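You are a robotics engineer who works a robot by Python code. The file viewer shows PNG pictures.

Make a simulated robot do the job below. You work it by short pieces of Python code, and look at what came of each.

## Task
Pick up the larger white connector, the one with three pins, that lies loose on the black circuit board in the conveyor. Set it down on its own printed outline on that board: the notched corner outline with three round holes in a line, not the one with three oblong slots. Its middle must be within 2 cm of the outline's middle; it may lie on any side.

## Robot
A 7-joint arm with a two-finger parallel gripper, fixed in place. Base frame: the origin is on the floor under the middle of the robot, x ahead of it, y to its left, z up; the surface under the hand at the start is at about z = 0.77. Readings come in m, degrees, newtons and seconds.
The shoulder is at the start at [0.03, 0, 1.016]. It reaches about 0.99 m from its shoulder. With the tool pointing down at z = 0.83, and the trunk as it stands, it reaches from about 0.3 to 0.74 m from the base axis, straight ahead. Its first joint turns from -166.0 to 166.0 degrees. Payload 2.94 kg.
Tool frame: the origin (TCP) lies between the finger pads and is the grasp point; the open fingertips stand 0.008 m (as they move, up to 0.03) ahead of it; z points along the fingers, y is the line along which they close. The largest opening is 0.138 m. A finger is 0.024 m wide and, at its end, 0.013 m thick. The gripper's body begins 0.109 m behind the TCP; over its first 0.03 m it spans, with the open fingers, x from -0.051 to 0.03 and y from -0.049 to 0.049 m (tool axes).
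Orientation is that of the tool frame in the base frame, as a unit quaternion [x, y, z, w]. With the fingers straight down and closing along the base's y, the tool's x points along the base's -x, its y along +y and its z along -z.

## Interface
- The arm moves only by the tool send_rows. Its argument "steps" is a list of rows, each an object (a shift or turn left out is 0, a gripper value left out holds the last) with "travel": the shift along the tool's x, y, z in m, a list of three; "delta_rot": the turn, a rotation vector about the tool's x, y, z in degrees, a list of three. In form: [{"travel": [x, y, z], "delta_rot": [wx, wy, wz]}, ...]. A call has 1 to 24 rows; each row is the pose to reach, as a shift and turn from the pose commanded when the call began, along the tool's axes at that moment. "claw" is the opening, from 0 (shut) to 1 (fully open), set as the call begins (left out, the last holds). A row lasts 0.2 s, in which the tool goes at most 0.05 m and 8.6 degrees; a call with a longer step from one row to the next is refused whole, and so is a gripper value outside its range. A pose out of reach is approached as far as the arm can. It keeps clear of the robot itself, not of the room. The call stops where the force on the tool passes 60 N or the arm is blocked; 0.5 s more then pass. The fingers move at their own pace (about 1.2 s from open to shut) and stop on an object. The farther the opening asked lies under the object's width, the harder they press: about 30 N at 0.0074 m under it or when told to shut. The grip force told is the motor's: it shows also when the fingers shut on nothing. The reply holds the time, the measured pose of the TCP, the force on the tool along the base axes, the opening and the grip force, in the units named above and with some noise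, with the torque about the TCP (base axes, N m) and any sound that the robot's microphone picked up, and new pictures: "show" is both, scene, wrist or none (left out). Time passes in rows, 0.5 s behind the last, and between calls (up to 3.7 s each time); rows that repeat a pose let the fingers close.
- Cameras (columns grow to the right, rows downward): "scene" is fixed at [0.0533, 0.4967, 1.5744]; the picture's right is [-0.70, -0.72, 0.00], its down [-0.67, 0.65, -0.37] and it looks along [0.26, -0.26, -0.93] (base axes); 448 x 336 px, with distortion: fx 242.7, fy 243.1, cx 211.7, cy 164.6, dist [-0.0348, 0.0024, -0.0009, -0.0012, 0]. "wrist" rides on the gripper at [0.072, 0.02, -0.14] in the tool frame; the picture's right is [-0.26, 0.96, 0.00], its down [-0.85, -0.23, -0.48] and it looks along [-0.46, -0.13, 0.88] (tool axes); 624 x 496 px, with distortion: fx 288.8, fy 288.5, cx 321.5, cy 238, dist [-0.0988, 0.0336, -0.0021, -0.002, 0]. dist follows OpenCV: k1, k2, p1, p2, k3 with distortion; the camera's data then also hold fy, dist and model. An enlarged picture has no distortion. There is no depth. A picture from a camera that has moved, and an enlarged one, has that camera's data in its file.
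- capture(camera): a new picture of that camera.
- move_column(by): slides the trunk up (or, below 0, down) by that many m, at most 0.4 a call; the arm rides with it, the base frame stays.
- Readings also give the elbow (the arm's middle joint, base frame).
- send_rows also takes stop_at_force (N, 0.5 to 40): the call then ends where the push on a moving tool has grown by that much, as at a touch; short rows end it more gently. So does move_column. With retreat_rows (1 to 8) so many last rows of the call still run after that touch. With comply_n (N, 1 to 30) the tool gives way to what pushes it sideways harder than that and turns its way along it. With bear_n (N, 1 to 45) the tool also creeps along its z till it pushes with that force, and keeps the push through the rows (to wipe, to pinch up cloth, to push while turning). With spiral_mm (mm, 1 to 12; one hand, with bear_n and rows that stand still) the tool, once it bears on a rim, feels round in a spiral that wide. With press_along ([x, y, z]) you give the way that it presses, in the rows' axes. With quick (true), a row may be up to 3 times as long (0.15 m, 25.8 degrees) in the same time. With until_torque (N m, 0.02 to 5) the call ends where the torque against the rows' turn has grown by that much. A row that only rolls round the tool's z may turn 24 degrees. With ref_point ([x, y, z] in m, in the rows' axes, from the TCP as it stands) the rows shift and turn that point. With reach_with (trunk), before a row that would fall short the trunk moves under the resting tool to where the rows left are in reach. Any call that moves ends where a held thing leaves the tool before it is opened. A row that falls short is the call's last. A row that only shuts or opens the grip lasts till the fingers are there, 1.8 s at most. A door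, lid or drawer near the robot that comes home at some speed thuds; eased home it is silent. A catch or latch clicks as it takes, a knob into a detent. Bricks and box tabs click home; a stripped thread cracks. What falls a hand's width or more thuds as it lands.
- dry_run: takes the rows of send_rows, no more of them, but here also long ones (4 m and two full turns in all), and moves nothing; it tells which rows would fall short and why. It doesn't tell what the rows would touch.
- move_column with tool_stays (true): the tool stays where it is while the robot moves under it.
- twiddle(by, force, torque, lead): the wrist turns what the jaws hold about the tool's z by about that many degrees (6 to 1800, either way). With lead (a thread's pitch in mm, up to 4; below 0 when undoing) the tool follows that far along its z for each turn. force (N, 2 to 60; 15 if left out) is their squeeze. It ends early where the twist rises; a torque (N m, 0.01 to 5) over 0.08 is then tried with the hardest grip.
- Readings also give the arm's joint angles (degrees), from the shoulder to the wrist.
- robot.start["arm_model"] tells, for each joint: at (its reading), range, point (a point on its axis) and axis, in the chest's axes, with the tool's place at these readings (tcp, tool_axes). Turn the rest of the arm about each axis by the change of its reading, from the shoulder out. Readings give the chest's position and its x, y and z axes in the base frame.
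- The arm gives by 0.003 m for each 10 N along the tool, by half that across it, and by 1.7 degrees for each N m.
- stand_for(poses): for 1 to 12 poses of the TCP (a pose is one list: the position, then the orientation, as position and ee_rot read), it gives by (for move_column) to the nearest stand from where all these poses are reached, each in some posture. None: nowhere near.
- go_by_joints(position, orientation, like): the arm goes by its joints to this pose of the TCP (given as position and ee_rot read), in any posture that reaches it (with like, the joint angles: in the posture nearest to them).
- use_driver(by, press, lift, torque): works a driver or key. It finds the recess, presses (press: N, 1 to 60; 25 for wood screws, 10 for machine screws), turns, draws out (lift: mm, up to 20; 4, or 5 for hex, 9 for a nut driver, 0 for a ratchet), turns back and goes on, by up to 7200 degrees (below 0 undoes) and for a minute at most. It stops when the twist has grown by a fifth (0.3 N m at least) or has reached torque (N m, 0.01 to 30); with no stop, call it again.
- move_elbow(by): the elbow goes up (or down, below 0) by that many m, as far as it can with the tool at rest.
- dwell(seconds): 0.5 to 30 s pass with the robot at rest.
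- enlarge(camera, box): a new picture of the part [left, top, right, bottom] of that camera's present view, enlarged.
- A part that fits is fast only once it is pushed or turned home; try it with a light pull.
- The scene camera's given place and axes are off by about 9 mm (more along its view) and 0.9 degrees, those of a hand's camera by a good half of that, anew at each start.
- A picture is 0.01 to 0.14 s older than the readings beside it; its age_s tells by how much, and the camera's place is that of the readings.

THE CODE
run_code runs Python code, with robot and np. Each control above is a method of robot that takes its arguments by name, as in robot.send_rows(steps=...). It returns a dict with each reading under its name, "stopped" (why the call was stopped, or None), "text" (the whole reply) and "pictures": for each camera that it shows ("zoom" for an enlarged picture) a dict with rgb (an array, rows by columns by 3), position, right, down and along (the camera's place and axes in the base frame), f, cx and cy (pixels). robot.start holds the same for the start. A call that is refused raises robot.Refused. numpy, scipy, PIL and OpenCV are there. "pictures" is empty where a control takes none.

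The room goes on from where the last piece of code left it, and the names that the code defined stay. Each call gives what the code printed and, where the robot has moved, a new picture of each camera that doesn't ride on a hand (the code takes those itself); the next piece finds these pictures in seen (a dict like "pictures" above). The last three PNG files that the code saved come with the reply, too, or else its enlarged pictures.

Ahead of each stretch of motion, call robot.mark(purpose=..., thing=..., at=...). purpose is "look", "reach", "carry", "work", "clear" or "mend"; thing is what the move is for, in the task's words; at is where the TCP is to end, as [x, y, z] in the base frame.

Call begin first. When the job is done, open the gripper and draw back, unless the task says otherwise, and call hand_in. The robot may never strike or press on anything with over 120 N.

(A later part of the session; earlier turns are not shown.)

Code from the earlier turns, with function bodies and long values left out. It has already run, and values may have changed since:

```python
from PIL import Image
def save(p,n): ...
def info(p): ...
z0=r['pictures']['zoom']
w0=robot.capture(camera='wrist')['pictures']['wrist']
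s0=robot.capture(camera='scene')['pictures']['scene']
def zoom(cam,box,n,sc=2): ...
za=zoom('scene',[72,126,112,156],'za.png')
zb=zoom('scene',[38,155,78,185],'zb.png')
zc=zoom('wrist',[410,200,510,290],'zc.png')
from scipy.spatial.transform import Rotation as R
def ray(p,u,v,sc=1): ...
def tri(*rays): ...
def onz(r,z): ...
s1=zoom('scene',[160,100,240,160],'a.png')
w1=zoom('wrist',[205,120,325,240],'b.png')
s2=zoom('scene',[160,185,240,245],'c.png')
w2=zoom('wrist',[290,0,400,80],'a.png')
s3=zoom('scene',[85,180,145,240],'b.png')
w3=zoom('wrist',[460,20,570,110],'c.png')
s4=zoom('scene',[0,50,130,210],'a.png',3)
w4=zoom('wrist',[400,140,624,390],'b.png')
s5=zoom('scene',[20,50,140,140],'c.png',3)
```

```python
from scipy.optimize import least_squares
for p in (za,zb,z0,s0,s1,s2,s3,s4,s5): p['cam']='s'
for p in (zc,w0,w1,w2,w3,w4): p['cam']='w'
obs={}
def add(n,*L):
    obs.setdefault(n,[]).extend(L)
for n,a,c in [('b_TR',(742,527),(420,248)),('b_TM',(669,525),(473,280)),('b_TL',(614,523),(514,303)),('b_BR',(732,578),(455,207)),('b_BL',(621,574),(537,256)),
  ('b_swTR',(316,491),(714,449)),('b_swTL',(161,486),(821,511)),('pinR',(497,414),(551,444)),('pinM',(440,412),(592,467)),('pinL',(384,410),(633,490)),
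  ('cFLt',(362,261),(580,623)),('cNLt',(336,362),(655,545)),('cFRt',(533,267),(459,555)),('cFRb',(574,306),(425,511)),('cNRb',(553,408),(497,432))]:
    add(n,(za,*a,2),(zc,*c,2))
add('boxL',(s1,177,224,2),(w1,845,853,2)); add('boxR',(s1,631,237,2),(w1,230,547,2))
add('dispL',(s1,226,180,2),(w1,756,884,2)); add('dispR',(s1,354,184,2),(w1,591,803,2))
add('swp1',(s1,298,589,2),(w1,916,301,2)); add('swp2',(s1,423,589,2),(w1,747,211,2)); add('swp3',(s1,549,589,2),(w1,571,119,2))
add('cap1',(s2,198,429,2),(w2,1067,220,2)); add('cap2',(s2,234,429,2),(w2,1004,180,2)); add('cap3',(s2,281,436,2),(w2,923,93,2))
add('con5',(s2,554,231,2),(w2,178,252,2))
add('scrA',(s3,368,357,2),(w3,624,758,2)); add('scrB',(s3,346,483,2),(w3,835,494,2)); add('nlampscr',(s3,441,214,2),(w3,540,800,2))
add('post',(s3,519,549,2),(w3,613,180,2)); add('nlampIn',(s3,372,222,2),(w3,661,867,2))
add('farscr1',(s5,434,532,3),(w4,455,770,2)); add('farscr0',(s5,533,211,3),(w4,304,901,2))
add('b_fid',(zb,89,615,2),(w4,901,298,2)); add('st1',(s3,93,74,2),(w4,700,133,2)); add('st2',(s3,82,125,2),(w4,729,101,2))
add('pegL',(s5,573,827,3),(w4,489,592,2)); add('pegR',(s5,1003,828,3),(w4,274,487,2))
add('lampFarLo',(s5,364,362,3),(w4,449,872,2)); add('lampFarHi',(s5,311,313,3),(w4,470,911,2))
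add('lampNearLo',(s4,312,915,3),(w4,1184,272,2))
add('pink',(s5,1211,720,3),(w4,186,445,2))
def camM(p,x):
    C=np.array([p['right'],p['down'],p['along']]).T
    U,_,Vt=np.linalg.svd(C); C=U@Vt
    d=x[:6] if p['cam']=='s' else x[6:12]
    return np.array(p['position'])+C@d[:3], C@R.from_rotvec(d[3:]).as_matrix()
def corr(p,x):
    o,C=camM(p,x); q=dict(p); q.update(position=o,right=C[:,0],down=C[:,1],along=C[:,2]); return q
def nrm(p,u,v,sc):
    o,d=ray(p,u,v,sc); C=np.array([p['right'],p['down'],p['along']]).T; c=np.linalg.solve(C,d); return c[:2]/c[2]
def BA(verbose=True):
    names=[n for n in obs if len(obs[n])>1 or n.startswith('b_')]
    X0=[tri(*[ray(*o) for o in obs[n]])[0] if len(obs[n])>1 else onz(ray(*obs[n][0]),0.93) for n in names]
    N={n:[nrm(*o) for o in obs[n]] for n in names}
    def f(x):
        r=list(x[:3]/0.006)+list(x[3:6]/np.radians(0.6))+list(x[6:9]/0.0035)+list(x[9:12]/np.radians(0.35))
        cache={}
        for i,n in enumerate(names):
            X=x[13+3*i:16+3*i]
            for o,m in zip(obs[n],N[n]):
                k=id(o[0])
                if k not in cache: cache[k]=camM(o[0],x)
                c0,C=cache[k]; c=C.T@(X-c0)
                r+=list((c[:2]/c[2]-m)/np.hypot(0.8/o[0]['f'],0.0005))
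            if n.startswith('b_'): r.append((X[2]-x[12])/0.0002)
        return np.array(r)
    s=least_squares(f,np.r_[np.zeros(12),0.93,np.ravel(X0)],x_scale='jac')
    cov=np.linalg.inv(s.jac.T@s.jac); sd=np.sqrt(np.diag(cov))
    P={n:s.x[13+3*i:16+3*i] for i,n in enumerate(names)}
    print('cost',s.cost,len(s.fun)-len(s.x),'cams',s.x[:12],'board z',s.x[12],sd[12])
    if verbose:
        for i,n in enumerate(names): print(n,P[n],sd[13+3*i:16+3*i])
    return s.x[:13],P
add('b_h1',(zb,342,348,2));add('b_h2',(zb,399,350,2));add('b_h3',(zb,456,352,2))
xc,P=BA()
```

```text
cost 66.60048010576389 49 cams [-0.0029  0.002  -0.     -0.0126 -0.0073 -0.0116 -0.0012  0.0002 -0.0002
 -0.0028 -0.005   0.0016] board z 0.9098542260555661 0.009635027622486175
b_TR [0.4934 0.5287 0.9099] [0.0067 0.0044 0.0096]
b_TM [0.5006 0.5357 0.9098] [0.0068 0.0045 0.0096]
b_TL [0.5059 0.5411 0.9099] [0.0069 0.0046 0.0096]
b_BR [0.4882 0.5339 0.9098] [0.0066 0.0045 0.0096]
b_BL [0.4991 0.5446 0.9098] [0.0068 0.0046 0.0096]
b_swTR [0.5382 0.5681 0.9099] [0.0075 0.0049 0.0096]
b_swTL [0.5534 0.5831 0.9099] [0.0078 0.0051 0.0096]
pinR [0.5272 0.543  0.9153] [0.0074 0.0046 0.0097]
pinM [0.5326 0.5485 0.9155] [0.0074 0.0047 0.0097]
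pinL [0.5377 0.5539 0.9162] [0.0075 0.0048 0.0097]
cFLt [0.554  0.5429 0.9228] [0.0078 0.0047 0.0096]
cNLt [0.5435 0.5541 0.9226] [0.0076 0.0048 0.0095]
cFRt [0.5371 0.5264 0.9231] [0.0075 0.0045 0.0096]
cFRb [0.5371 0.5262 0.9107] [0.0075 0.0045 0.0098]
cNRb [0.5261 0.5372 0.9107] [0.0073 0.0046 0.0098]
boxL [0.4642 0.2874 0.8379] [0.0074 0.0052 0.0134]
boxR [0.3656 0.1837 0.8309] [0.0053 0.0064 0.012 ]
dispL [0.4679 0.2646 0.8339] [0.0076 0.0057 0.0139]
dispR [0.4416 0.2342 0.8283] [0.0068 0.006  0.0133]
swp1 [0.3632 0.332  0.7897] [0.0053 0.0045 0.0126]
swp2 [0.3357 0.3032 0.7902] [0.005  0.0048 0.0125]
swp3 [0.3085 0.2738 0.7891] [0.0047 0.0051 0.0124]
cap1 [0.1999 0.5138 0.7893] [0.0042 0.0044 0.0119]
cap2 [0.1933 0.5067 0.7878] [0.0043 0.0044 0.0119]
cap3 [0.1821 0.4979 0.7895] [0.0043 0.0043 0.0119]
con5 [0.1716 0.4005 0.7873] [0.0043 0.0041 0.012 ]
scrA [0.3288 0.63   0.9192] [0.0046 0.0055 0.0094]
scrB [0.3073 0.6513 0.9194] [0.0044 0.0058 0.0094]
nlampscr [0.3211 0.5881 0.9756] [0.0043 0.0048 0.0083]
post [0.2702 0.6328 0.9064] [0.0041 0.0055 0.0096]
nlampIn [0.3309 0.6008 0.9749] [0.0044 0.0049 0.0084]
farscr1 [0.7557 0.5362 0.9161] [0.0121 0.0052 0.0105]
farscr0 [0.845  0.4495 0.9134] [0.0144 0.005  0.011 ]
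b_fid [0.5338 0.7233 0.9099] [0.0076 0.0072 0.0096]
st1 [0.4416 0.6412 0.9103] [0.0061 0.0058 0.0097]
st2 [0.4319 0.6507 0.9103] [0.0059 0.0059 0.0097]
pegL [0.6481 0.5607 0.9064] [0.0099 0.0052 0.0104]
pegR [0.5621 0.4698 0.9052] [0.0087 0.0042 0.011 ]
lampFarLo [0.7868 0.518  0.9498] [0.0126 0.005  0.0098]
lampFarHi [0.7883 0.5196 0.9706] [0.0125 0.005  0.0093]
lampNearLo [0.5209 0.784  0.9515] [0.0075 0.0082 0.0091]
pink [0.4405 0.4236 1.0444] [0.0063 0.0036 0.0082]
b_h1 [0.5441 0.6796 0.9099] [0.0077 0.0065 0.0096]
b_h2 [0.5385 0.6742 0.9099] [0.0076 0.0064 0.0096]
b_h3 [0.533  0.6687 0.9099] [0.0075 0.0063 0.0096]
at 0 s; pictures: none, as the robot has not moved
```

```python
obs['pink']=[(s5,1211,720,3),(w4,152,487,2)]
xc,P=BA(False); print(P['pink'],P['nlampIn'],P['b_h2'],P['pinM'])
def ori(tilt,az=45):
    a=np.radians(az);t=np.radians(tilt)
    u=np.array([np.cos(a),np.sin(a),0]);v=np.array([-np.sin(a),np.cos(a),0])
    z=u*np.sin(t)-np.array([0,0,np.cos(t)])
    return R.from_matrix(np.array([np.cross(v,z),v,z]).T)
G=np.array([0.546,0.541,0.909]);T=np.array([0.545,0.677,0.909])
for name,X in(('pick',G),('place',T)):
  for t in (0,5,10,15,20,25,28,30,32,34,36,40):
    Q=ori(t); p=X-Q.apply([0,0,0.022])
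    r=robot.stand_for(poses=[list(p)+list(Q.as_quat())])
    print(name,t,r['text'].replace('\n',' | ')[:200])
```

```text
cost 6.1277760128431575 49 cams [-0.005   0.001  -0.0008 -0.0124 -0.0046 -0.0147 -0.0017 -0.0005 -0.0001
 -0.0044 -0.0047  0.002 ] board z 0.9086015842705282 0.00965996225760043
[0.5    0.4137 0.9726] [0.3309 0.6005 0.9745] [0.5391 0.6744 0.9086] [0.5338 0.5487 0.914 ]
pick 0 by: None
pick 5 by: None
pick 10 by: None
pick 15 by: 0.1
pick 20 by: 0.1
pick 25 by: 0.1
pick 28 by: 0.1
pick 30 by: 0.1
pick 32 by: 0.1
pick 34 by: 0.1
pick 36 by: 0.1
pick 40 by: 0.0
place 0 by: None
place 5 by: None
place 10 by: None
place 15 by: None
place 20 by: None
place 25 by: None
place 28 by: None
place 30 by: None
place 32 by: None
place 34 by: None
place 36 by: None
place 40 by: 0.1
at 0 s; pictures: scene
```

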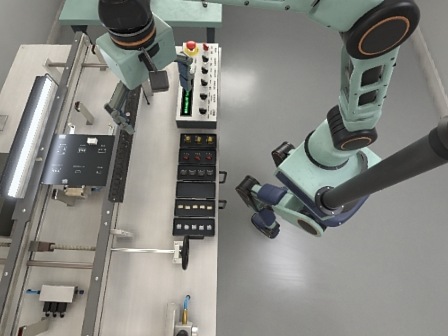

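```python
cur_p=np.array(robot.start['position']);cur_R=R.from_quat(robot.start['ee_rot'])
def rel(p,Q,p0=None,Q0=None):
    p0=cur_p if p0 is None else p0; Q0=cur_R if Q0 is None else Q0
    return {'travel':[float(a) for a in Q0.inv().apply(np.array(p)-p0)],'delta_rot':[float(a) for a in np.degrees((Q0.inv()*Q).as_rotvec())]}
for az in (45,52):
  for t in (28,30,32,34,36,38,40):
    Q=ori(t,az); p=T-Q.apply([0,0,0.022]); W=p-Q.apply([0,0,0.272])
    r=robot.dry_run(steps=[rel(p,Q)])
    print(az,t,'wrist',round(np.hypot(W[0]-0.03,W[1]),4),round(W[2],3),r['text'].replace('\n',' | ')[:400], robot.stand_for(poses=[list(p)+list(Q.as_quat())])['text'])
f1=zoom('wrist',[140,220,260,340],'a.png')
f2=zoom('wrist',[430,160,550,280],'b.png')
f3=zoom('scene',[90,20,210,140],'c.png',3)
```

```text
45 28 wrist 0.7141 1.169 would fall short: row 1 (row 1: the arm is stretched; short by 0.041 m and 5.0 degrees; the last pose is in reach with the trunk moved by 0.1 m; with reach_with the robot looks for a place from which the rows are in reach) by: None
45 30 wrist 0.7052 1.164 would fall short: row 1 (row 1: the arm is stretched; short by 0.013 m and 1.0 degrees; the last pose is in reach with the trunk moved by 0.05 m; with reach_with the robot looks for a place from which the rows are in reach) by: None
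45 32 wrist 0.6966 1.158 every row is in reach by: None
45 34 wrist 0.6881 1.153 every row is in reach by: None
45 36 wrist 0.6798 1.147 every row is in reach by: None
45 38 wrist 0.6717 1.141 every row is in reach by: 0.1
45 40 wrist 0.6638 1.134 every row is in reach by: 0.1
52 28 wrist 0.7126 1.169 would fall short: row 1 (row 1: the arm is stretched; short by 0.036 m and 5.0 degrees; the last pose is in reach with the trunk moved by 0.1 m; with reach_with the robot looks for a place from which the rows are in reach) by: None
52 30 wrist 0.7036 1.164 would fall short: row 1 (row 1: the arm is stretched; short by 0.009 m and 1.0 degrees; the last pose is in reach with the trunk moved by 0.05 m; with reach_with the robot looks for a place from which the rows are in reach) by: None
52 32 wrist 0.6948 1.158 every row is in reach by: None
52 34 wrist 0.6862 1.153 every row is in reach by: None
52 36 wrist 0.6778 1.147 every row is in reach by: None
52 38 wrist 0.6696 1.141 every row is in reach by: 0.1
52 40 wrist 0.6617 1.134 every row is in reach by: 0.1
{'position': array([0.2656, 0.4015, 1.3014]), 'right': array([ 0.2621,  0.965 , -0.0002]), 'down': array([ 0.8489, -0.2305,  0.4758]), 'along': array([ 0.4591, -0.1249, -0.8796]), 'f': 1142.9, 'cx': 809.1, 'cy': 72.4, 'age_s': 0.02} (497, 624, 3)
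{'position': array([0.2656, 0.4015, 1.3014]), 'right': array([ 0.2621,  0.965 , -0.0002]), 'down': array([ 0.8489, -0.2305,  0.4758]), 'along': array([ 0.4591, -0.1249, -0.8796]), 'f': 1124.2, 'cx': -376.6, 'cy': 321.0, 'age_s': 0.02} (497, 624, 3)
{'position': array([0.0533, 0.4967, 1.5744]), 'right': array([-0.6979, -0.7162,  0.    ]), 'down': array([-0.6667,  0.6496, -0.3655]), 'along': array([ 0.2618, -0.2551, -0.9308]), 'f': 659.8, 'cx': 394.4, 'cy': 399.4, 'age_s': 0.081} (333, 448, 3)
at 0 s; pictures: scene, a.png, b.png, c.png
```

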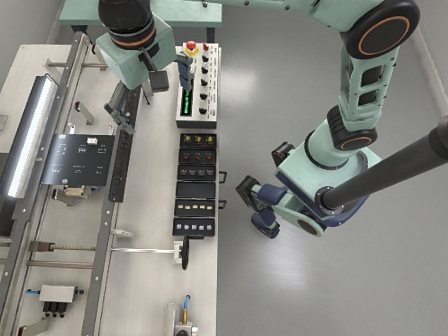

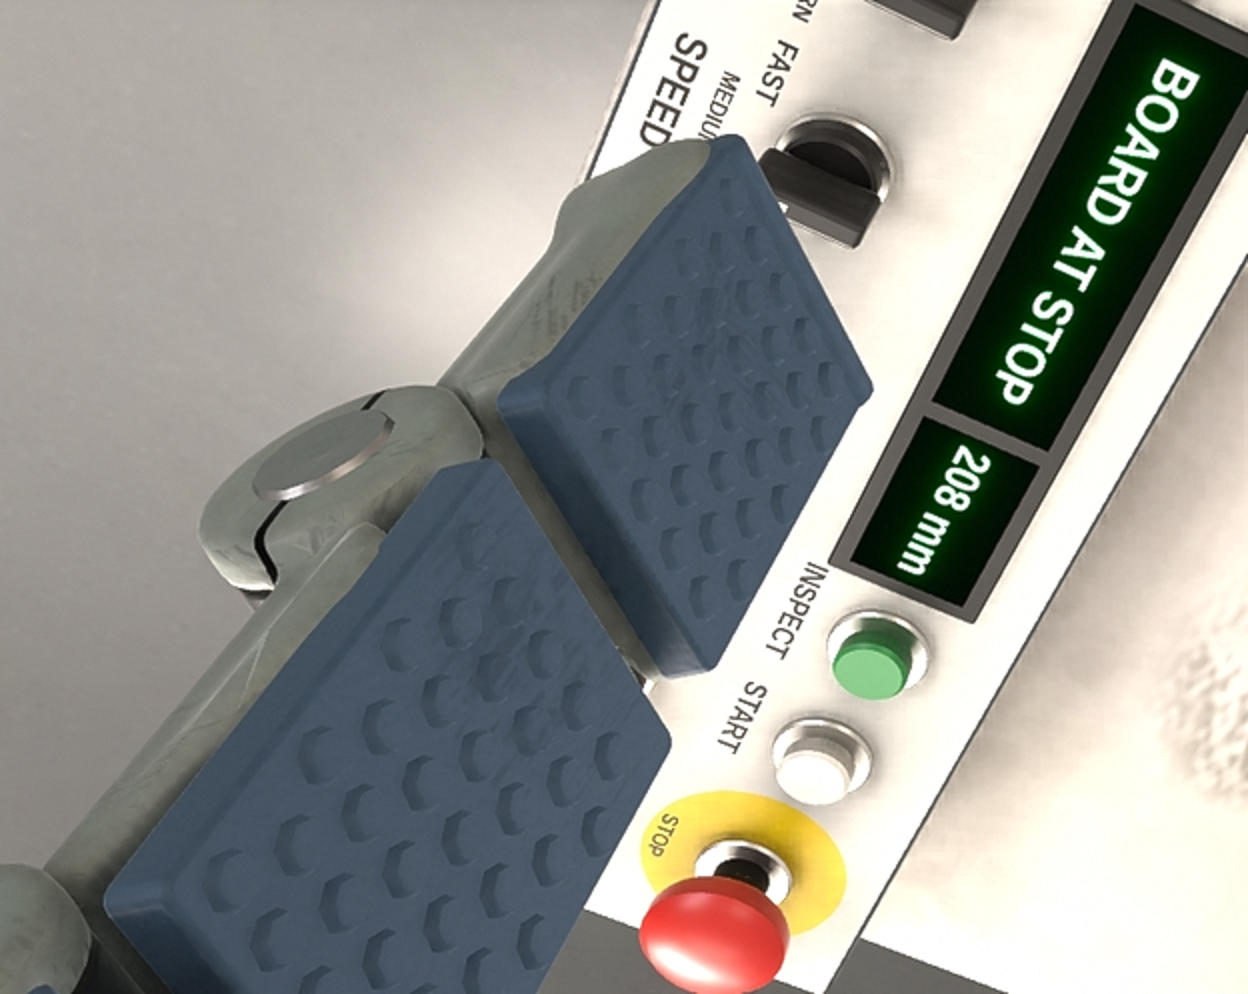

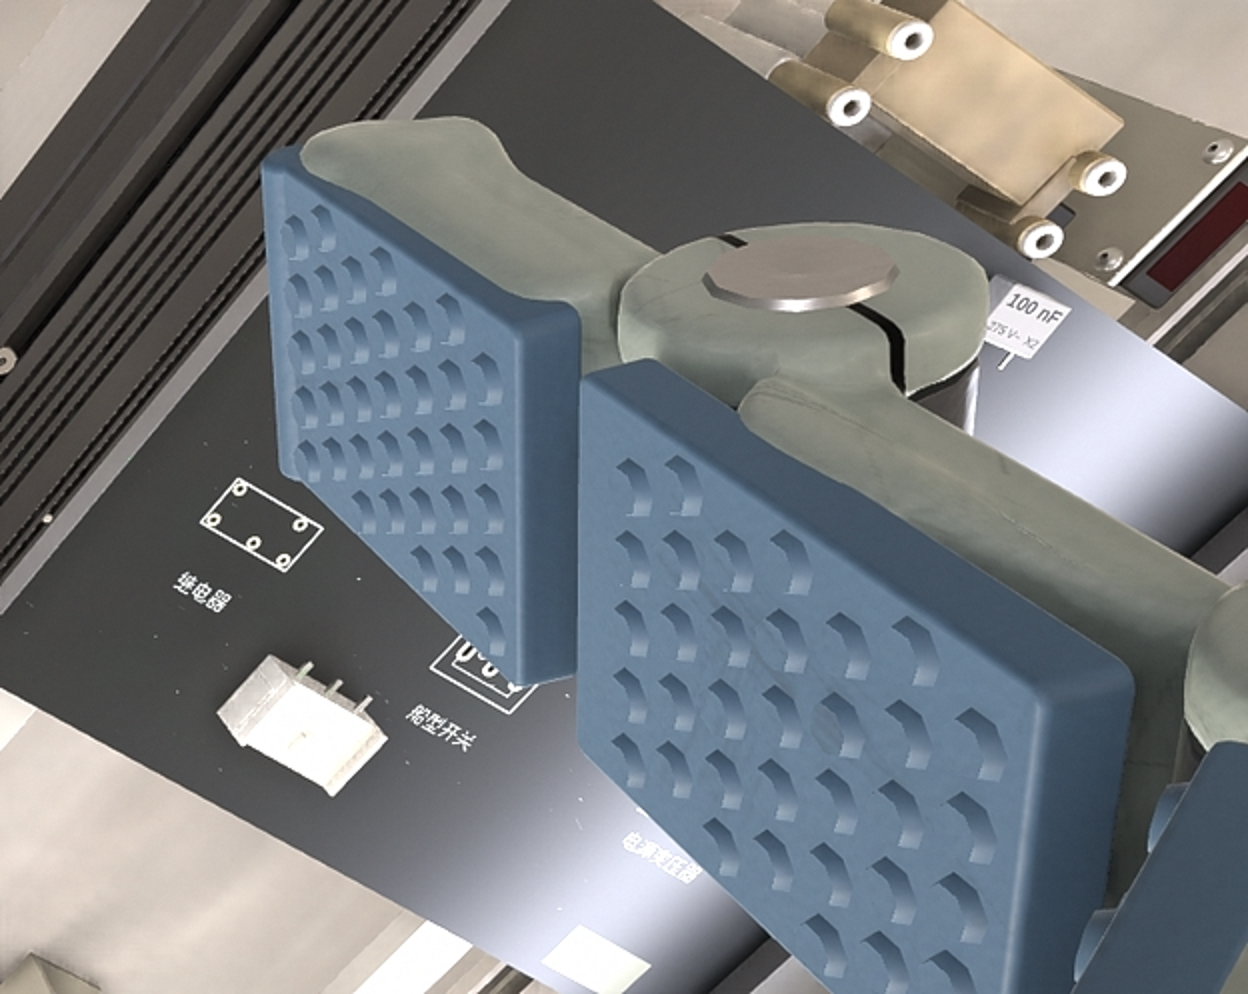

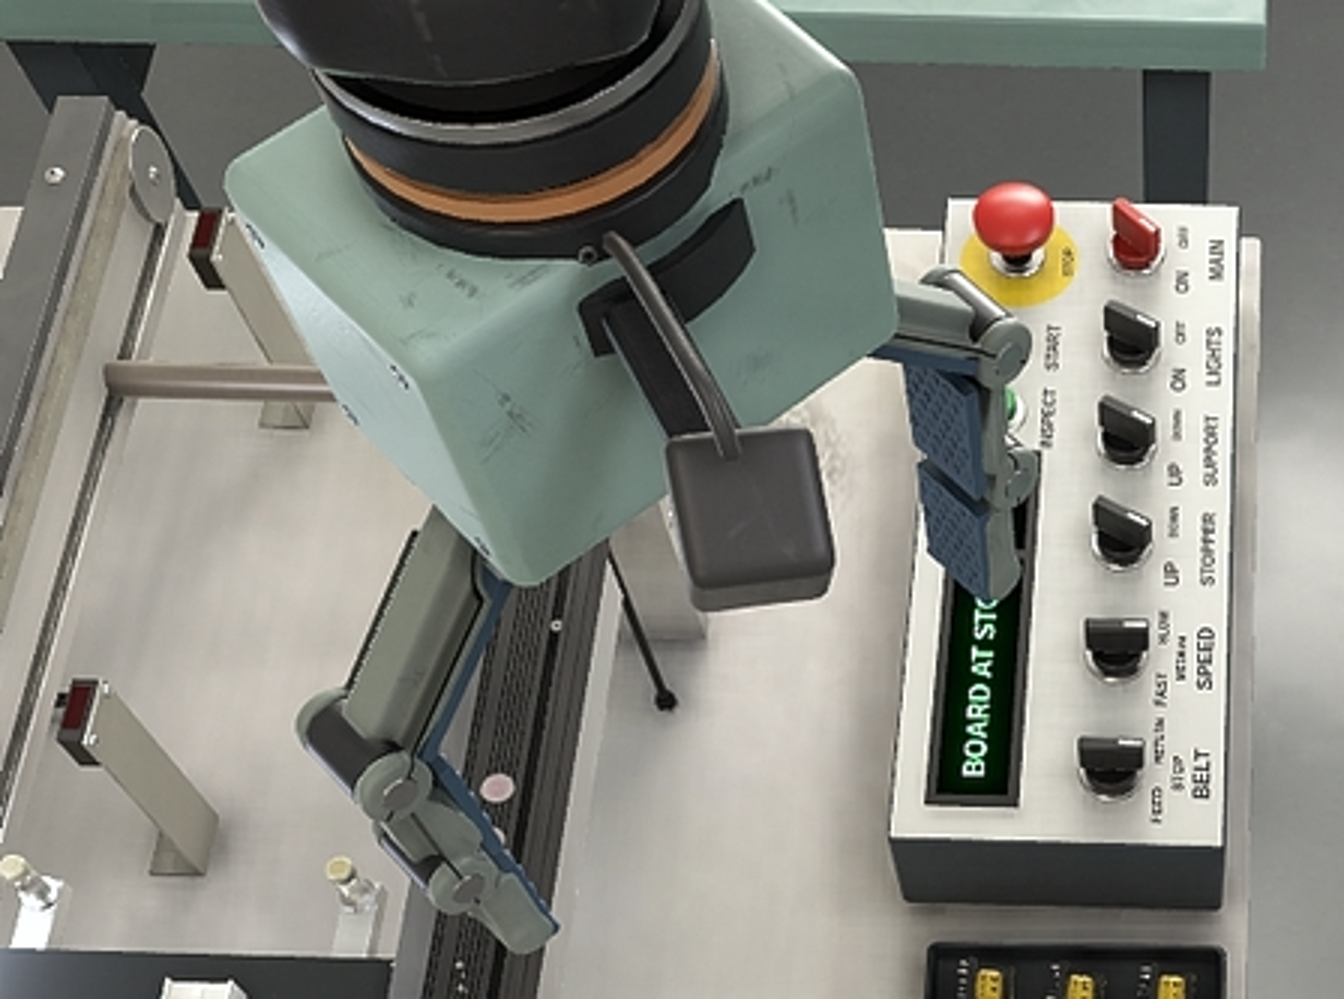

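```python
from scipy.spatial.transform import Slerp
cur_R=R.from_quat([-0.0002,1,0,0]); 
def show(r): print(r['text'])
def go(p,Q,n,claw=None,via=None,**kw):
    global cur_p,cur_R,last
    p=np.array(p,float); sl=Slerp([0,1],R.concatenate([cur_R,Q])); rows=[]
    for i in range(1,n+1):
        t=i/n; s=t*t*(3-2*t)
        q=cur_p+(p-cur_p)*s if via is None else (1-s)**2*cur_p+2*s*(1-s)*np.array(via)+s*s*p
        rows.append(rel(q,sl(s)))
    if claw is not None: kw['claw']=claw
    last=robot.send_rows(steps=rows,**kw); show(last)
    if last['stopped']: cur_p=np.array(last['position']);cur_R=R.from_quat(last['ee_rot'])
    else: cur_p=p;cur_R=Q
    return last
Qg=ori(30,45)
G=np.array([0.543,0.539,0.912])
pre=G-Qg.apply([0,0,0.032])+np.array([0,0,0.055])
print(pre)
robot.mark(purpose='reach',thing='larger white connector with three pins',at=[float(a) for a in pre])
try:
    r=go(pre,Qg,14,claw=0.29,show='wrist')
    w5=r['pictures']['wrist'];w5=robot.capture(camera='wrist')['pictures']['wrist'];w5['cam']='w'
    Image.fromarray(w5['rgb']).resize((1248,992),Image.BICUBIC).save('a.png')
except Exception as e: print(repr(e))
```

```text
[0.5317 0.5277 0.9947]
clock: 3.2
position: [0.5315, 0.5273, 0.9944]
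ee_rot: [-0.369, 0.893, 0.097, 0.239]
ft_force: [-0.1, 0.5, -0.1]
wrist_torque: [0.0, 0.04, 0.03]
grip_width: 0.0399
grasp_force: 0.1
joint angles: [-41.3, 37.3, 9.6, 67.1, -10.0, 46.3, 7.4]
elbow: [0.2106, 0.1668, 1.2831]
joints allow a turn about the tool's z of: [190.0, -200.0]
trunk travel left (down, up): [-0.237, 0.217]
chest position: [-0.0007, 0.0, 1.0161]
chest axes: [[1.0, 0.0, -0.0001], [0.0, 1.0, 0.0001], [0.0001, -0.0001, 1.0]]
at 3 s; pictures: scene, a.png
```

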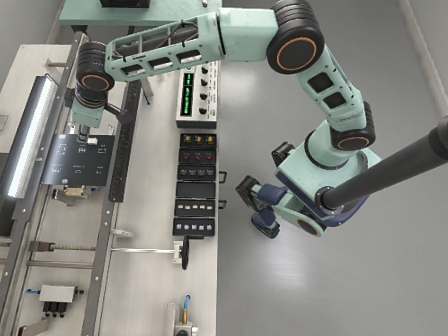

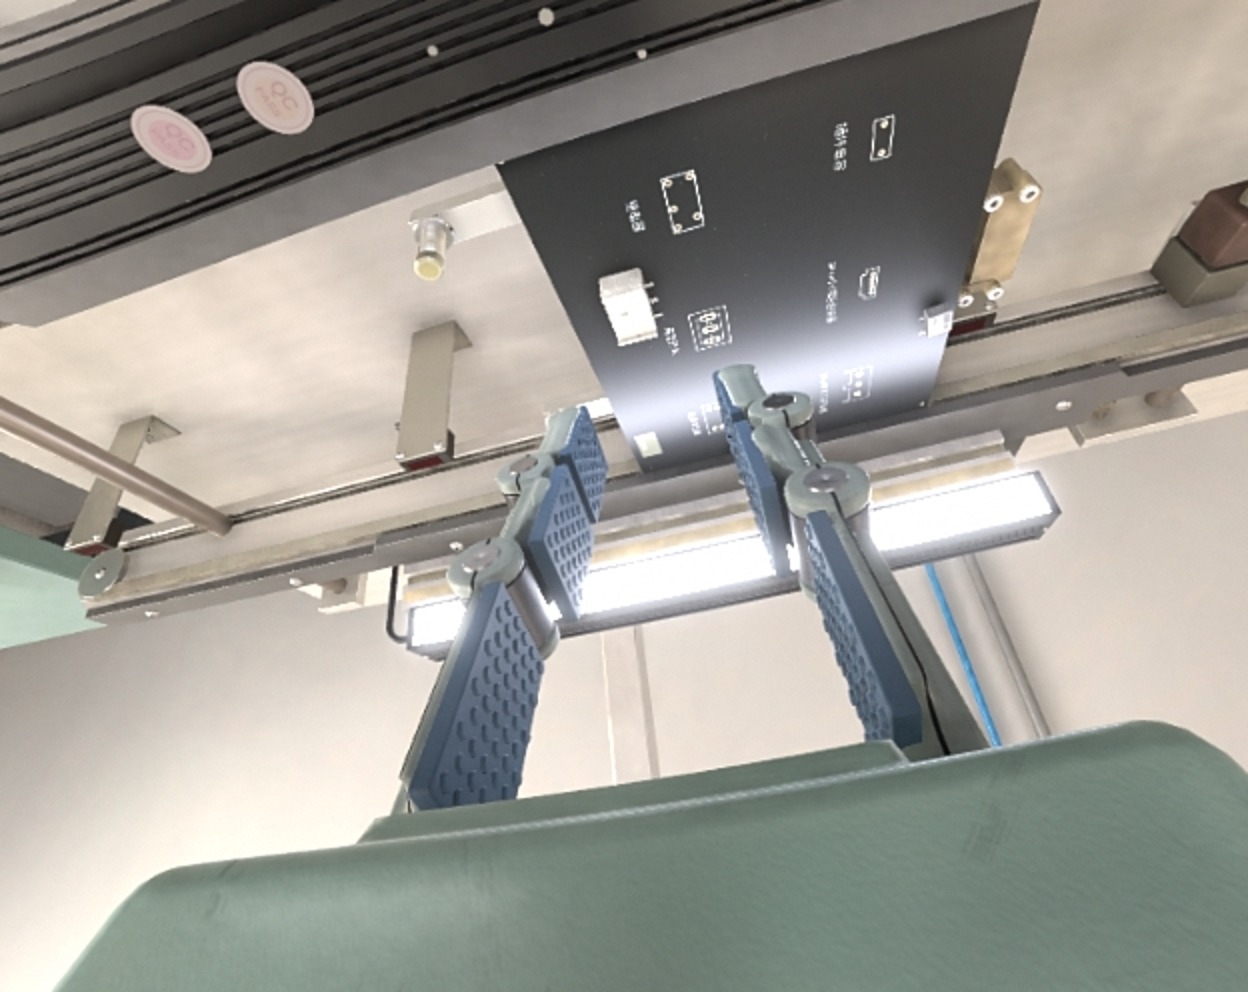

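```python
pose1=(np.array(last['position']),R.from_quat(last['ee_rot']))
g1=zoom('wrist',[280,75,400,185],'a.png')
g2=zoom('wrist',[265,170,395,270],'b.png')
g3=zoom('wrist',[400,85,545,220],'c.png')
for p in (g1,g2,g3,f1,f2): p['cam']='w'
f3['cam']='s'
```

```text
{'position': array([0.4242, 0.4495, 1.0794]), 'right': array([-0.5214,  0.8436,  0.128 ]), 'down': array([0.5134, 0.1904, 0.8368]), 'along': array([ 0.6816,  0.502 , -0.5324]), 'f': 1241.7, 'cx': 227.8, 'cy': 725.1, 'age_s': 0.041} (497, 624, 3)
{'position': array([0.4242, 0.4495, 1.0794]), 'right': array([-0.5214,  0.8436,  0.128 ]), 'down': array([0.5134, 0.1904, 0.8368]), 'along': array([ 0.6816,  0.502 , -0.5324]), 'f': 1372.5, 'cx': 270.3, 'cy': 334.7, 'age_s': 0.041} (497, 624, 3)
{'position': array([0.4242, 0.4495, 1.0794]), 'right': array([-0.5214,  0.8436,  0.128 ]), 'down': array([0.5134, 0.1904, 0.8368]), 'along': array([ 0.6816,  0.502 , -0.5324]), 'f': 987.3, 'cx': -233.9, 'cy': 558.6, 'age_s': 0.041} (497, 624, 3)
at 3 s; pictures: a.png, b.png, c.png
```

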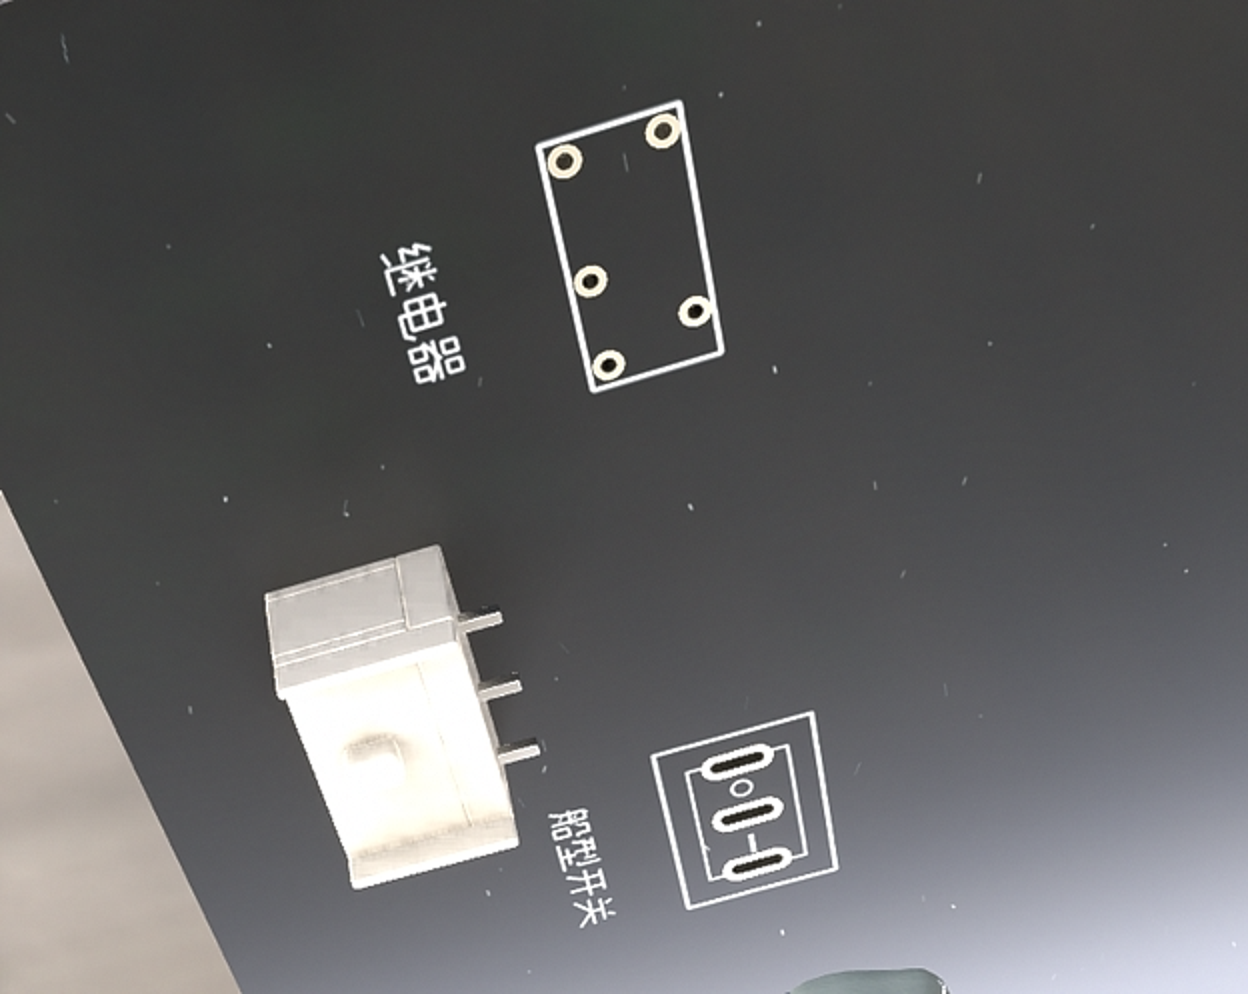

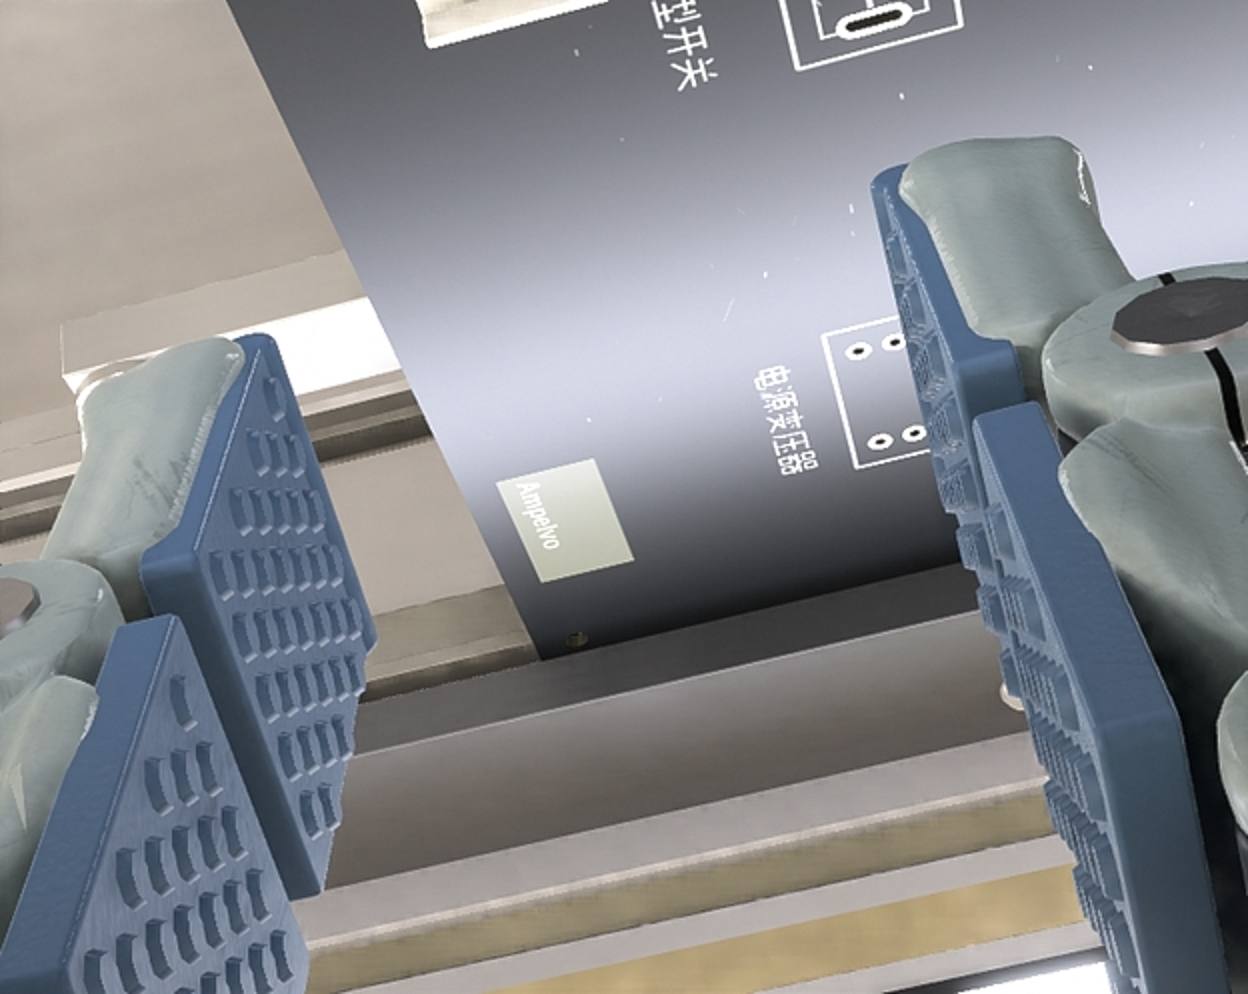

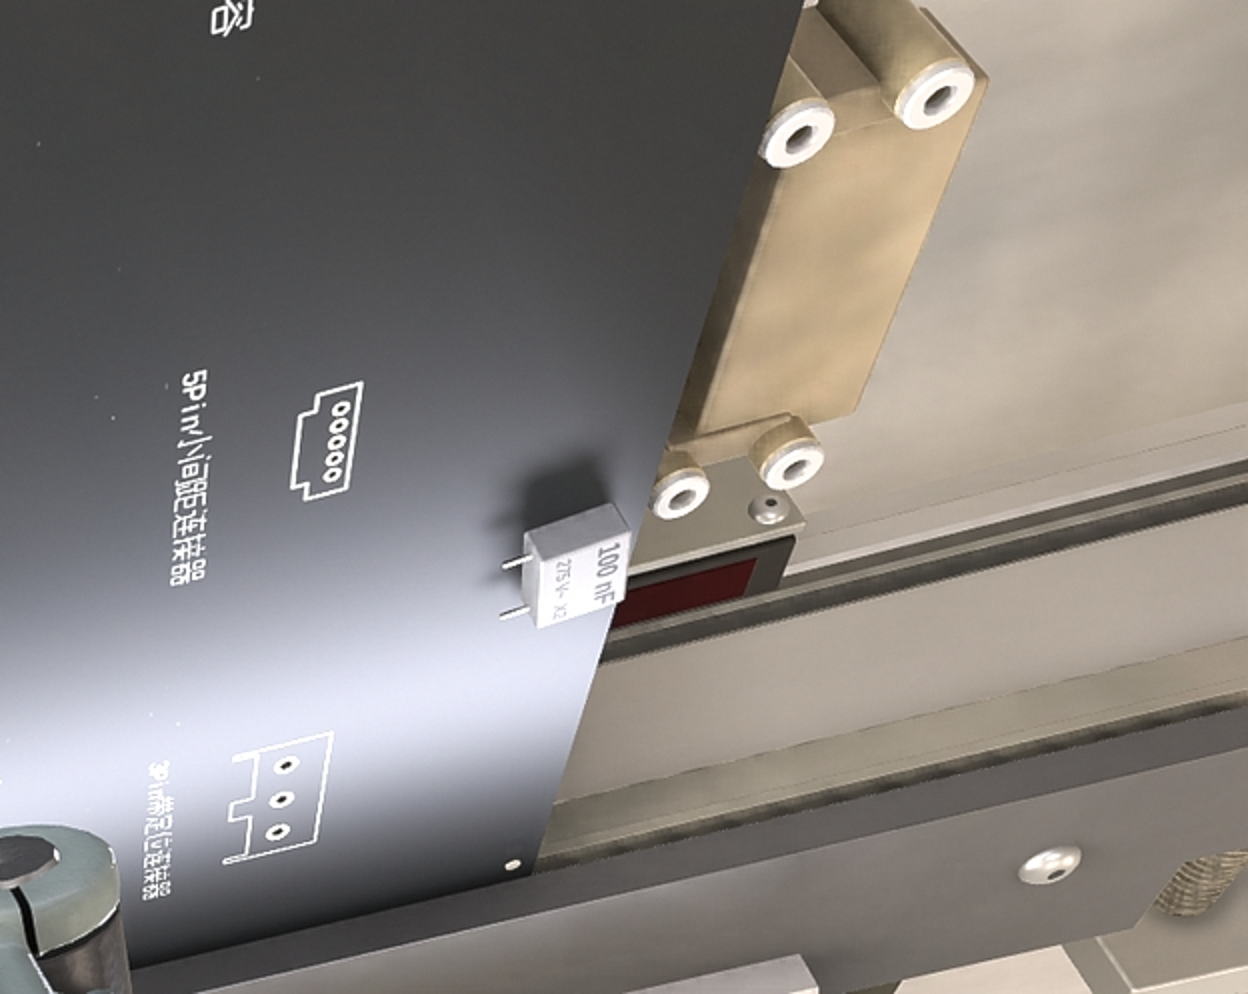

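```python
g4=zoom('scene',[62,110,122,155],'a.png',3); g4['cam']='s'
g5=zoom('wrist',[40,0,340,150],'b.png'); g5['cam']='w'
g6=zoom('wrist',[130,220,260,335],'c.png'); g6['cam']='w'
```

```text
{'position': array([0.0533, 0.4967, 1.5744]), 'right': array([-0.6979, -0.7162,  0.    ]), 'down': array([-0.6667,  0.6496, -0.3655]), 'along': array([ 0.2618, -0.2551, -0.9308]), 'f': 1768.6, 'cx': 1103.8, 'cy': 402.1, 'age_s': 0.068} (333, 448, 3)
{'position': array([0.4242, 0.4495, 1.0794]), 'right': array([-0.5214,  0.8436,  0.128 ]), 'down': array([0.5134, 0.1904, 0.8368]), 'along': array([ 0.6816,  0.502 , -0.5324]), 'f': 562.3, 'cx': 585.1, 'cy': 551.1, 'age_s': 0.041} (497, 624, 3)
{'position': array([0.4242, 0.4495, 1.0794]), 'right': array([-0.5214,  0.8436,  0.128 ]), 'down': array([0.5134, 0.1904, 0.8368]), 'along': array([ 0.6816,  0.502 , -0.5324]), 'f': 1189.3, 'cx': 851.7, 'cy': 75.7, 'age_s': 0.041} (497, 624, 3)
at 3 s; pictures: a.png, b.png, c.png
```

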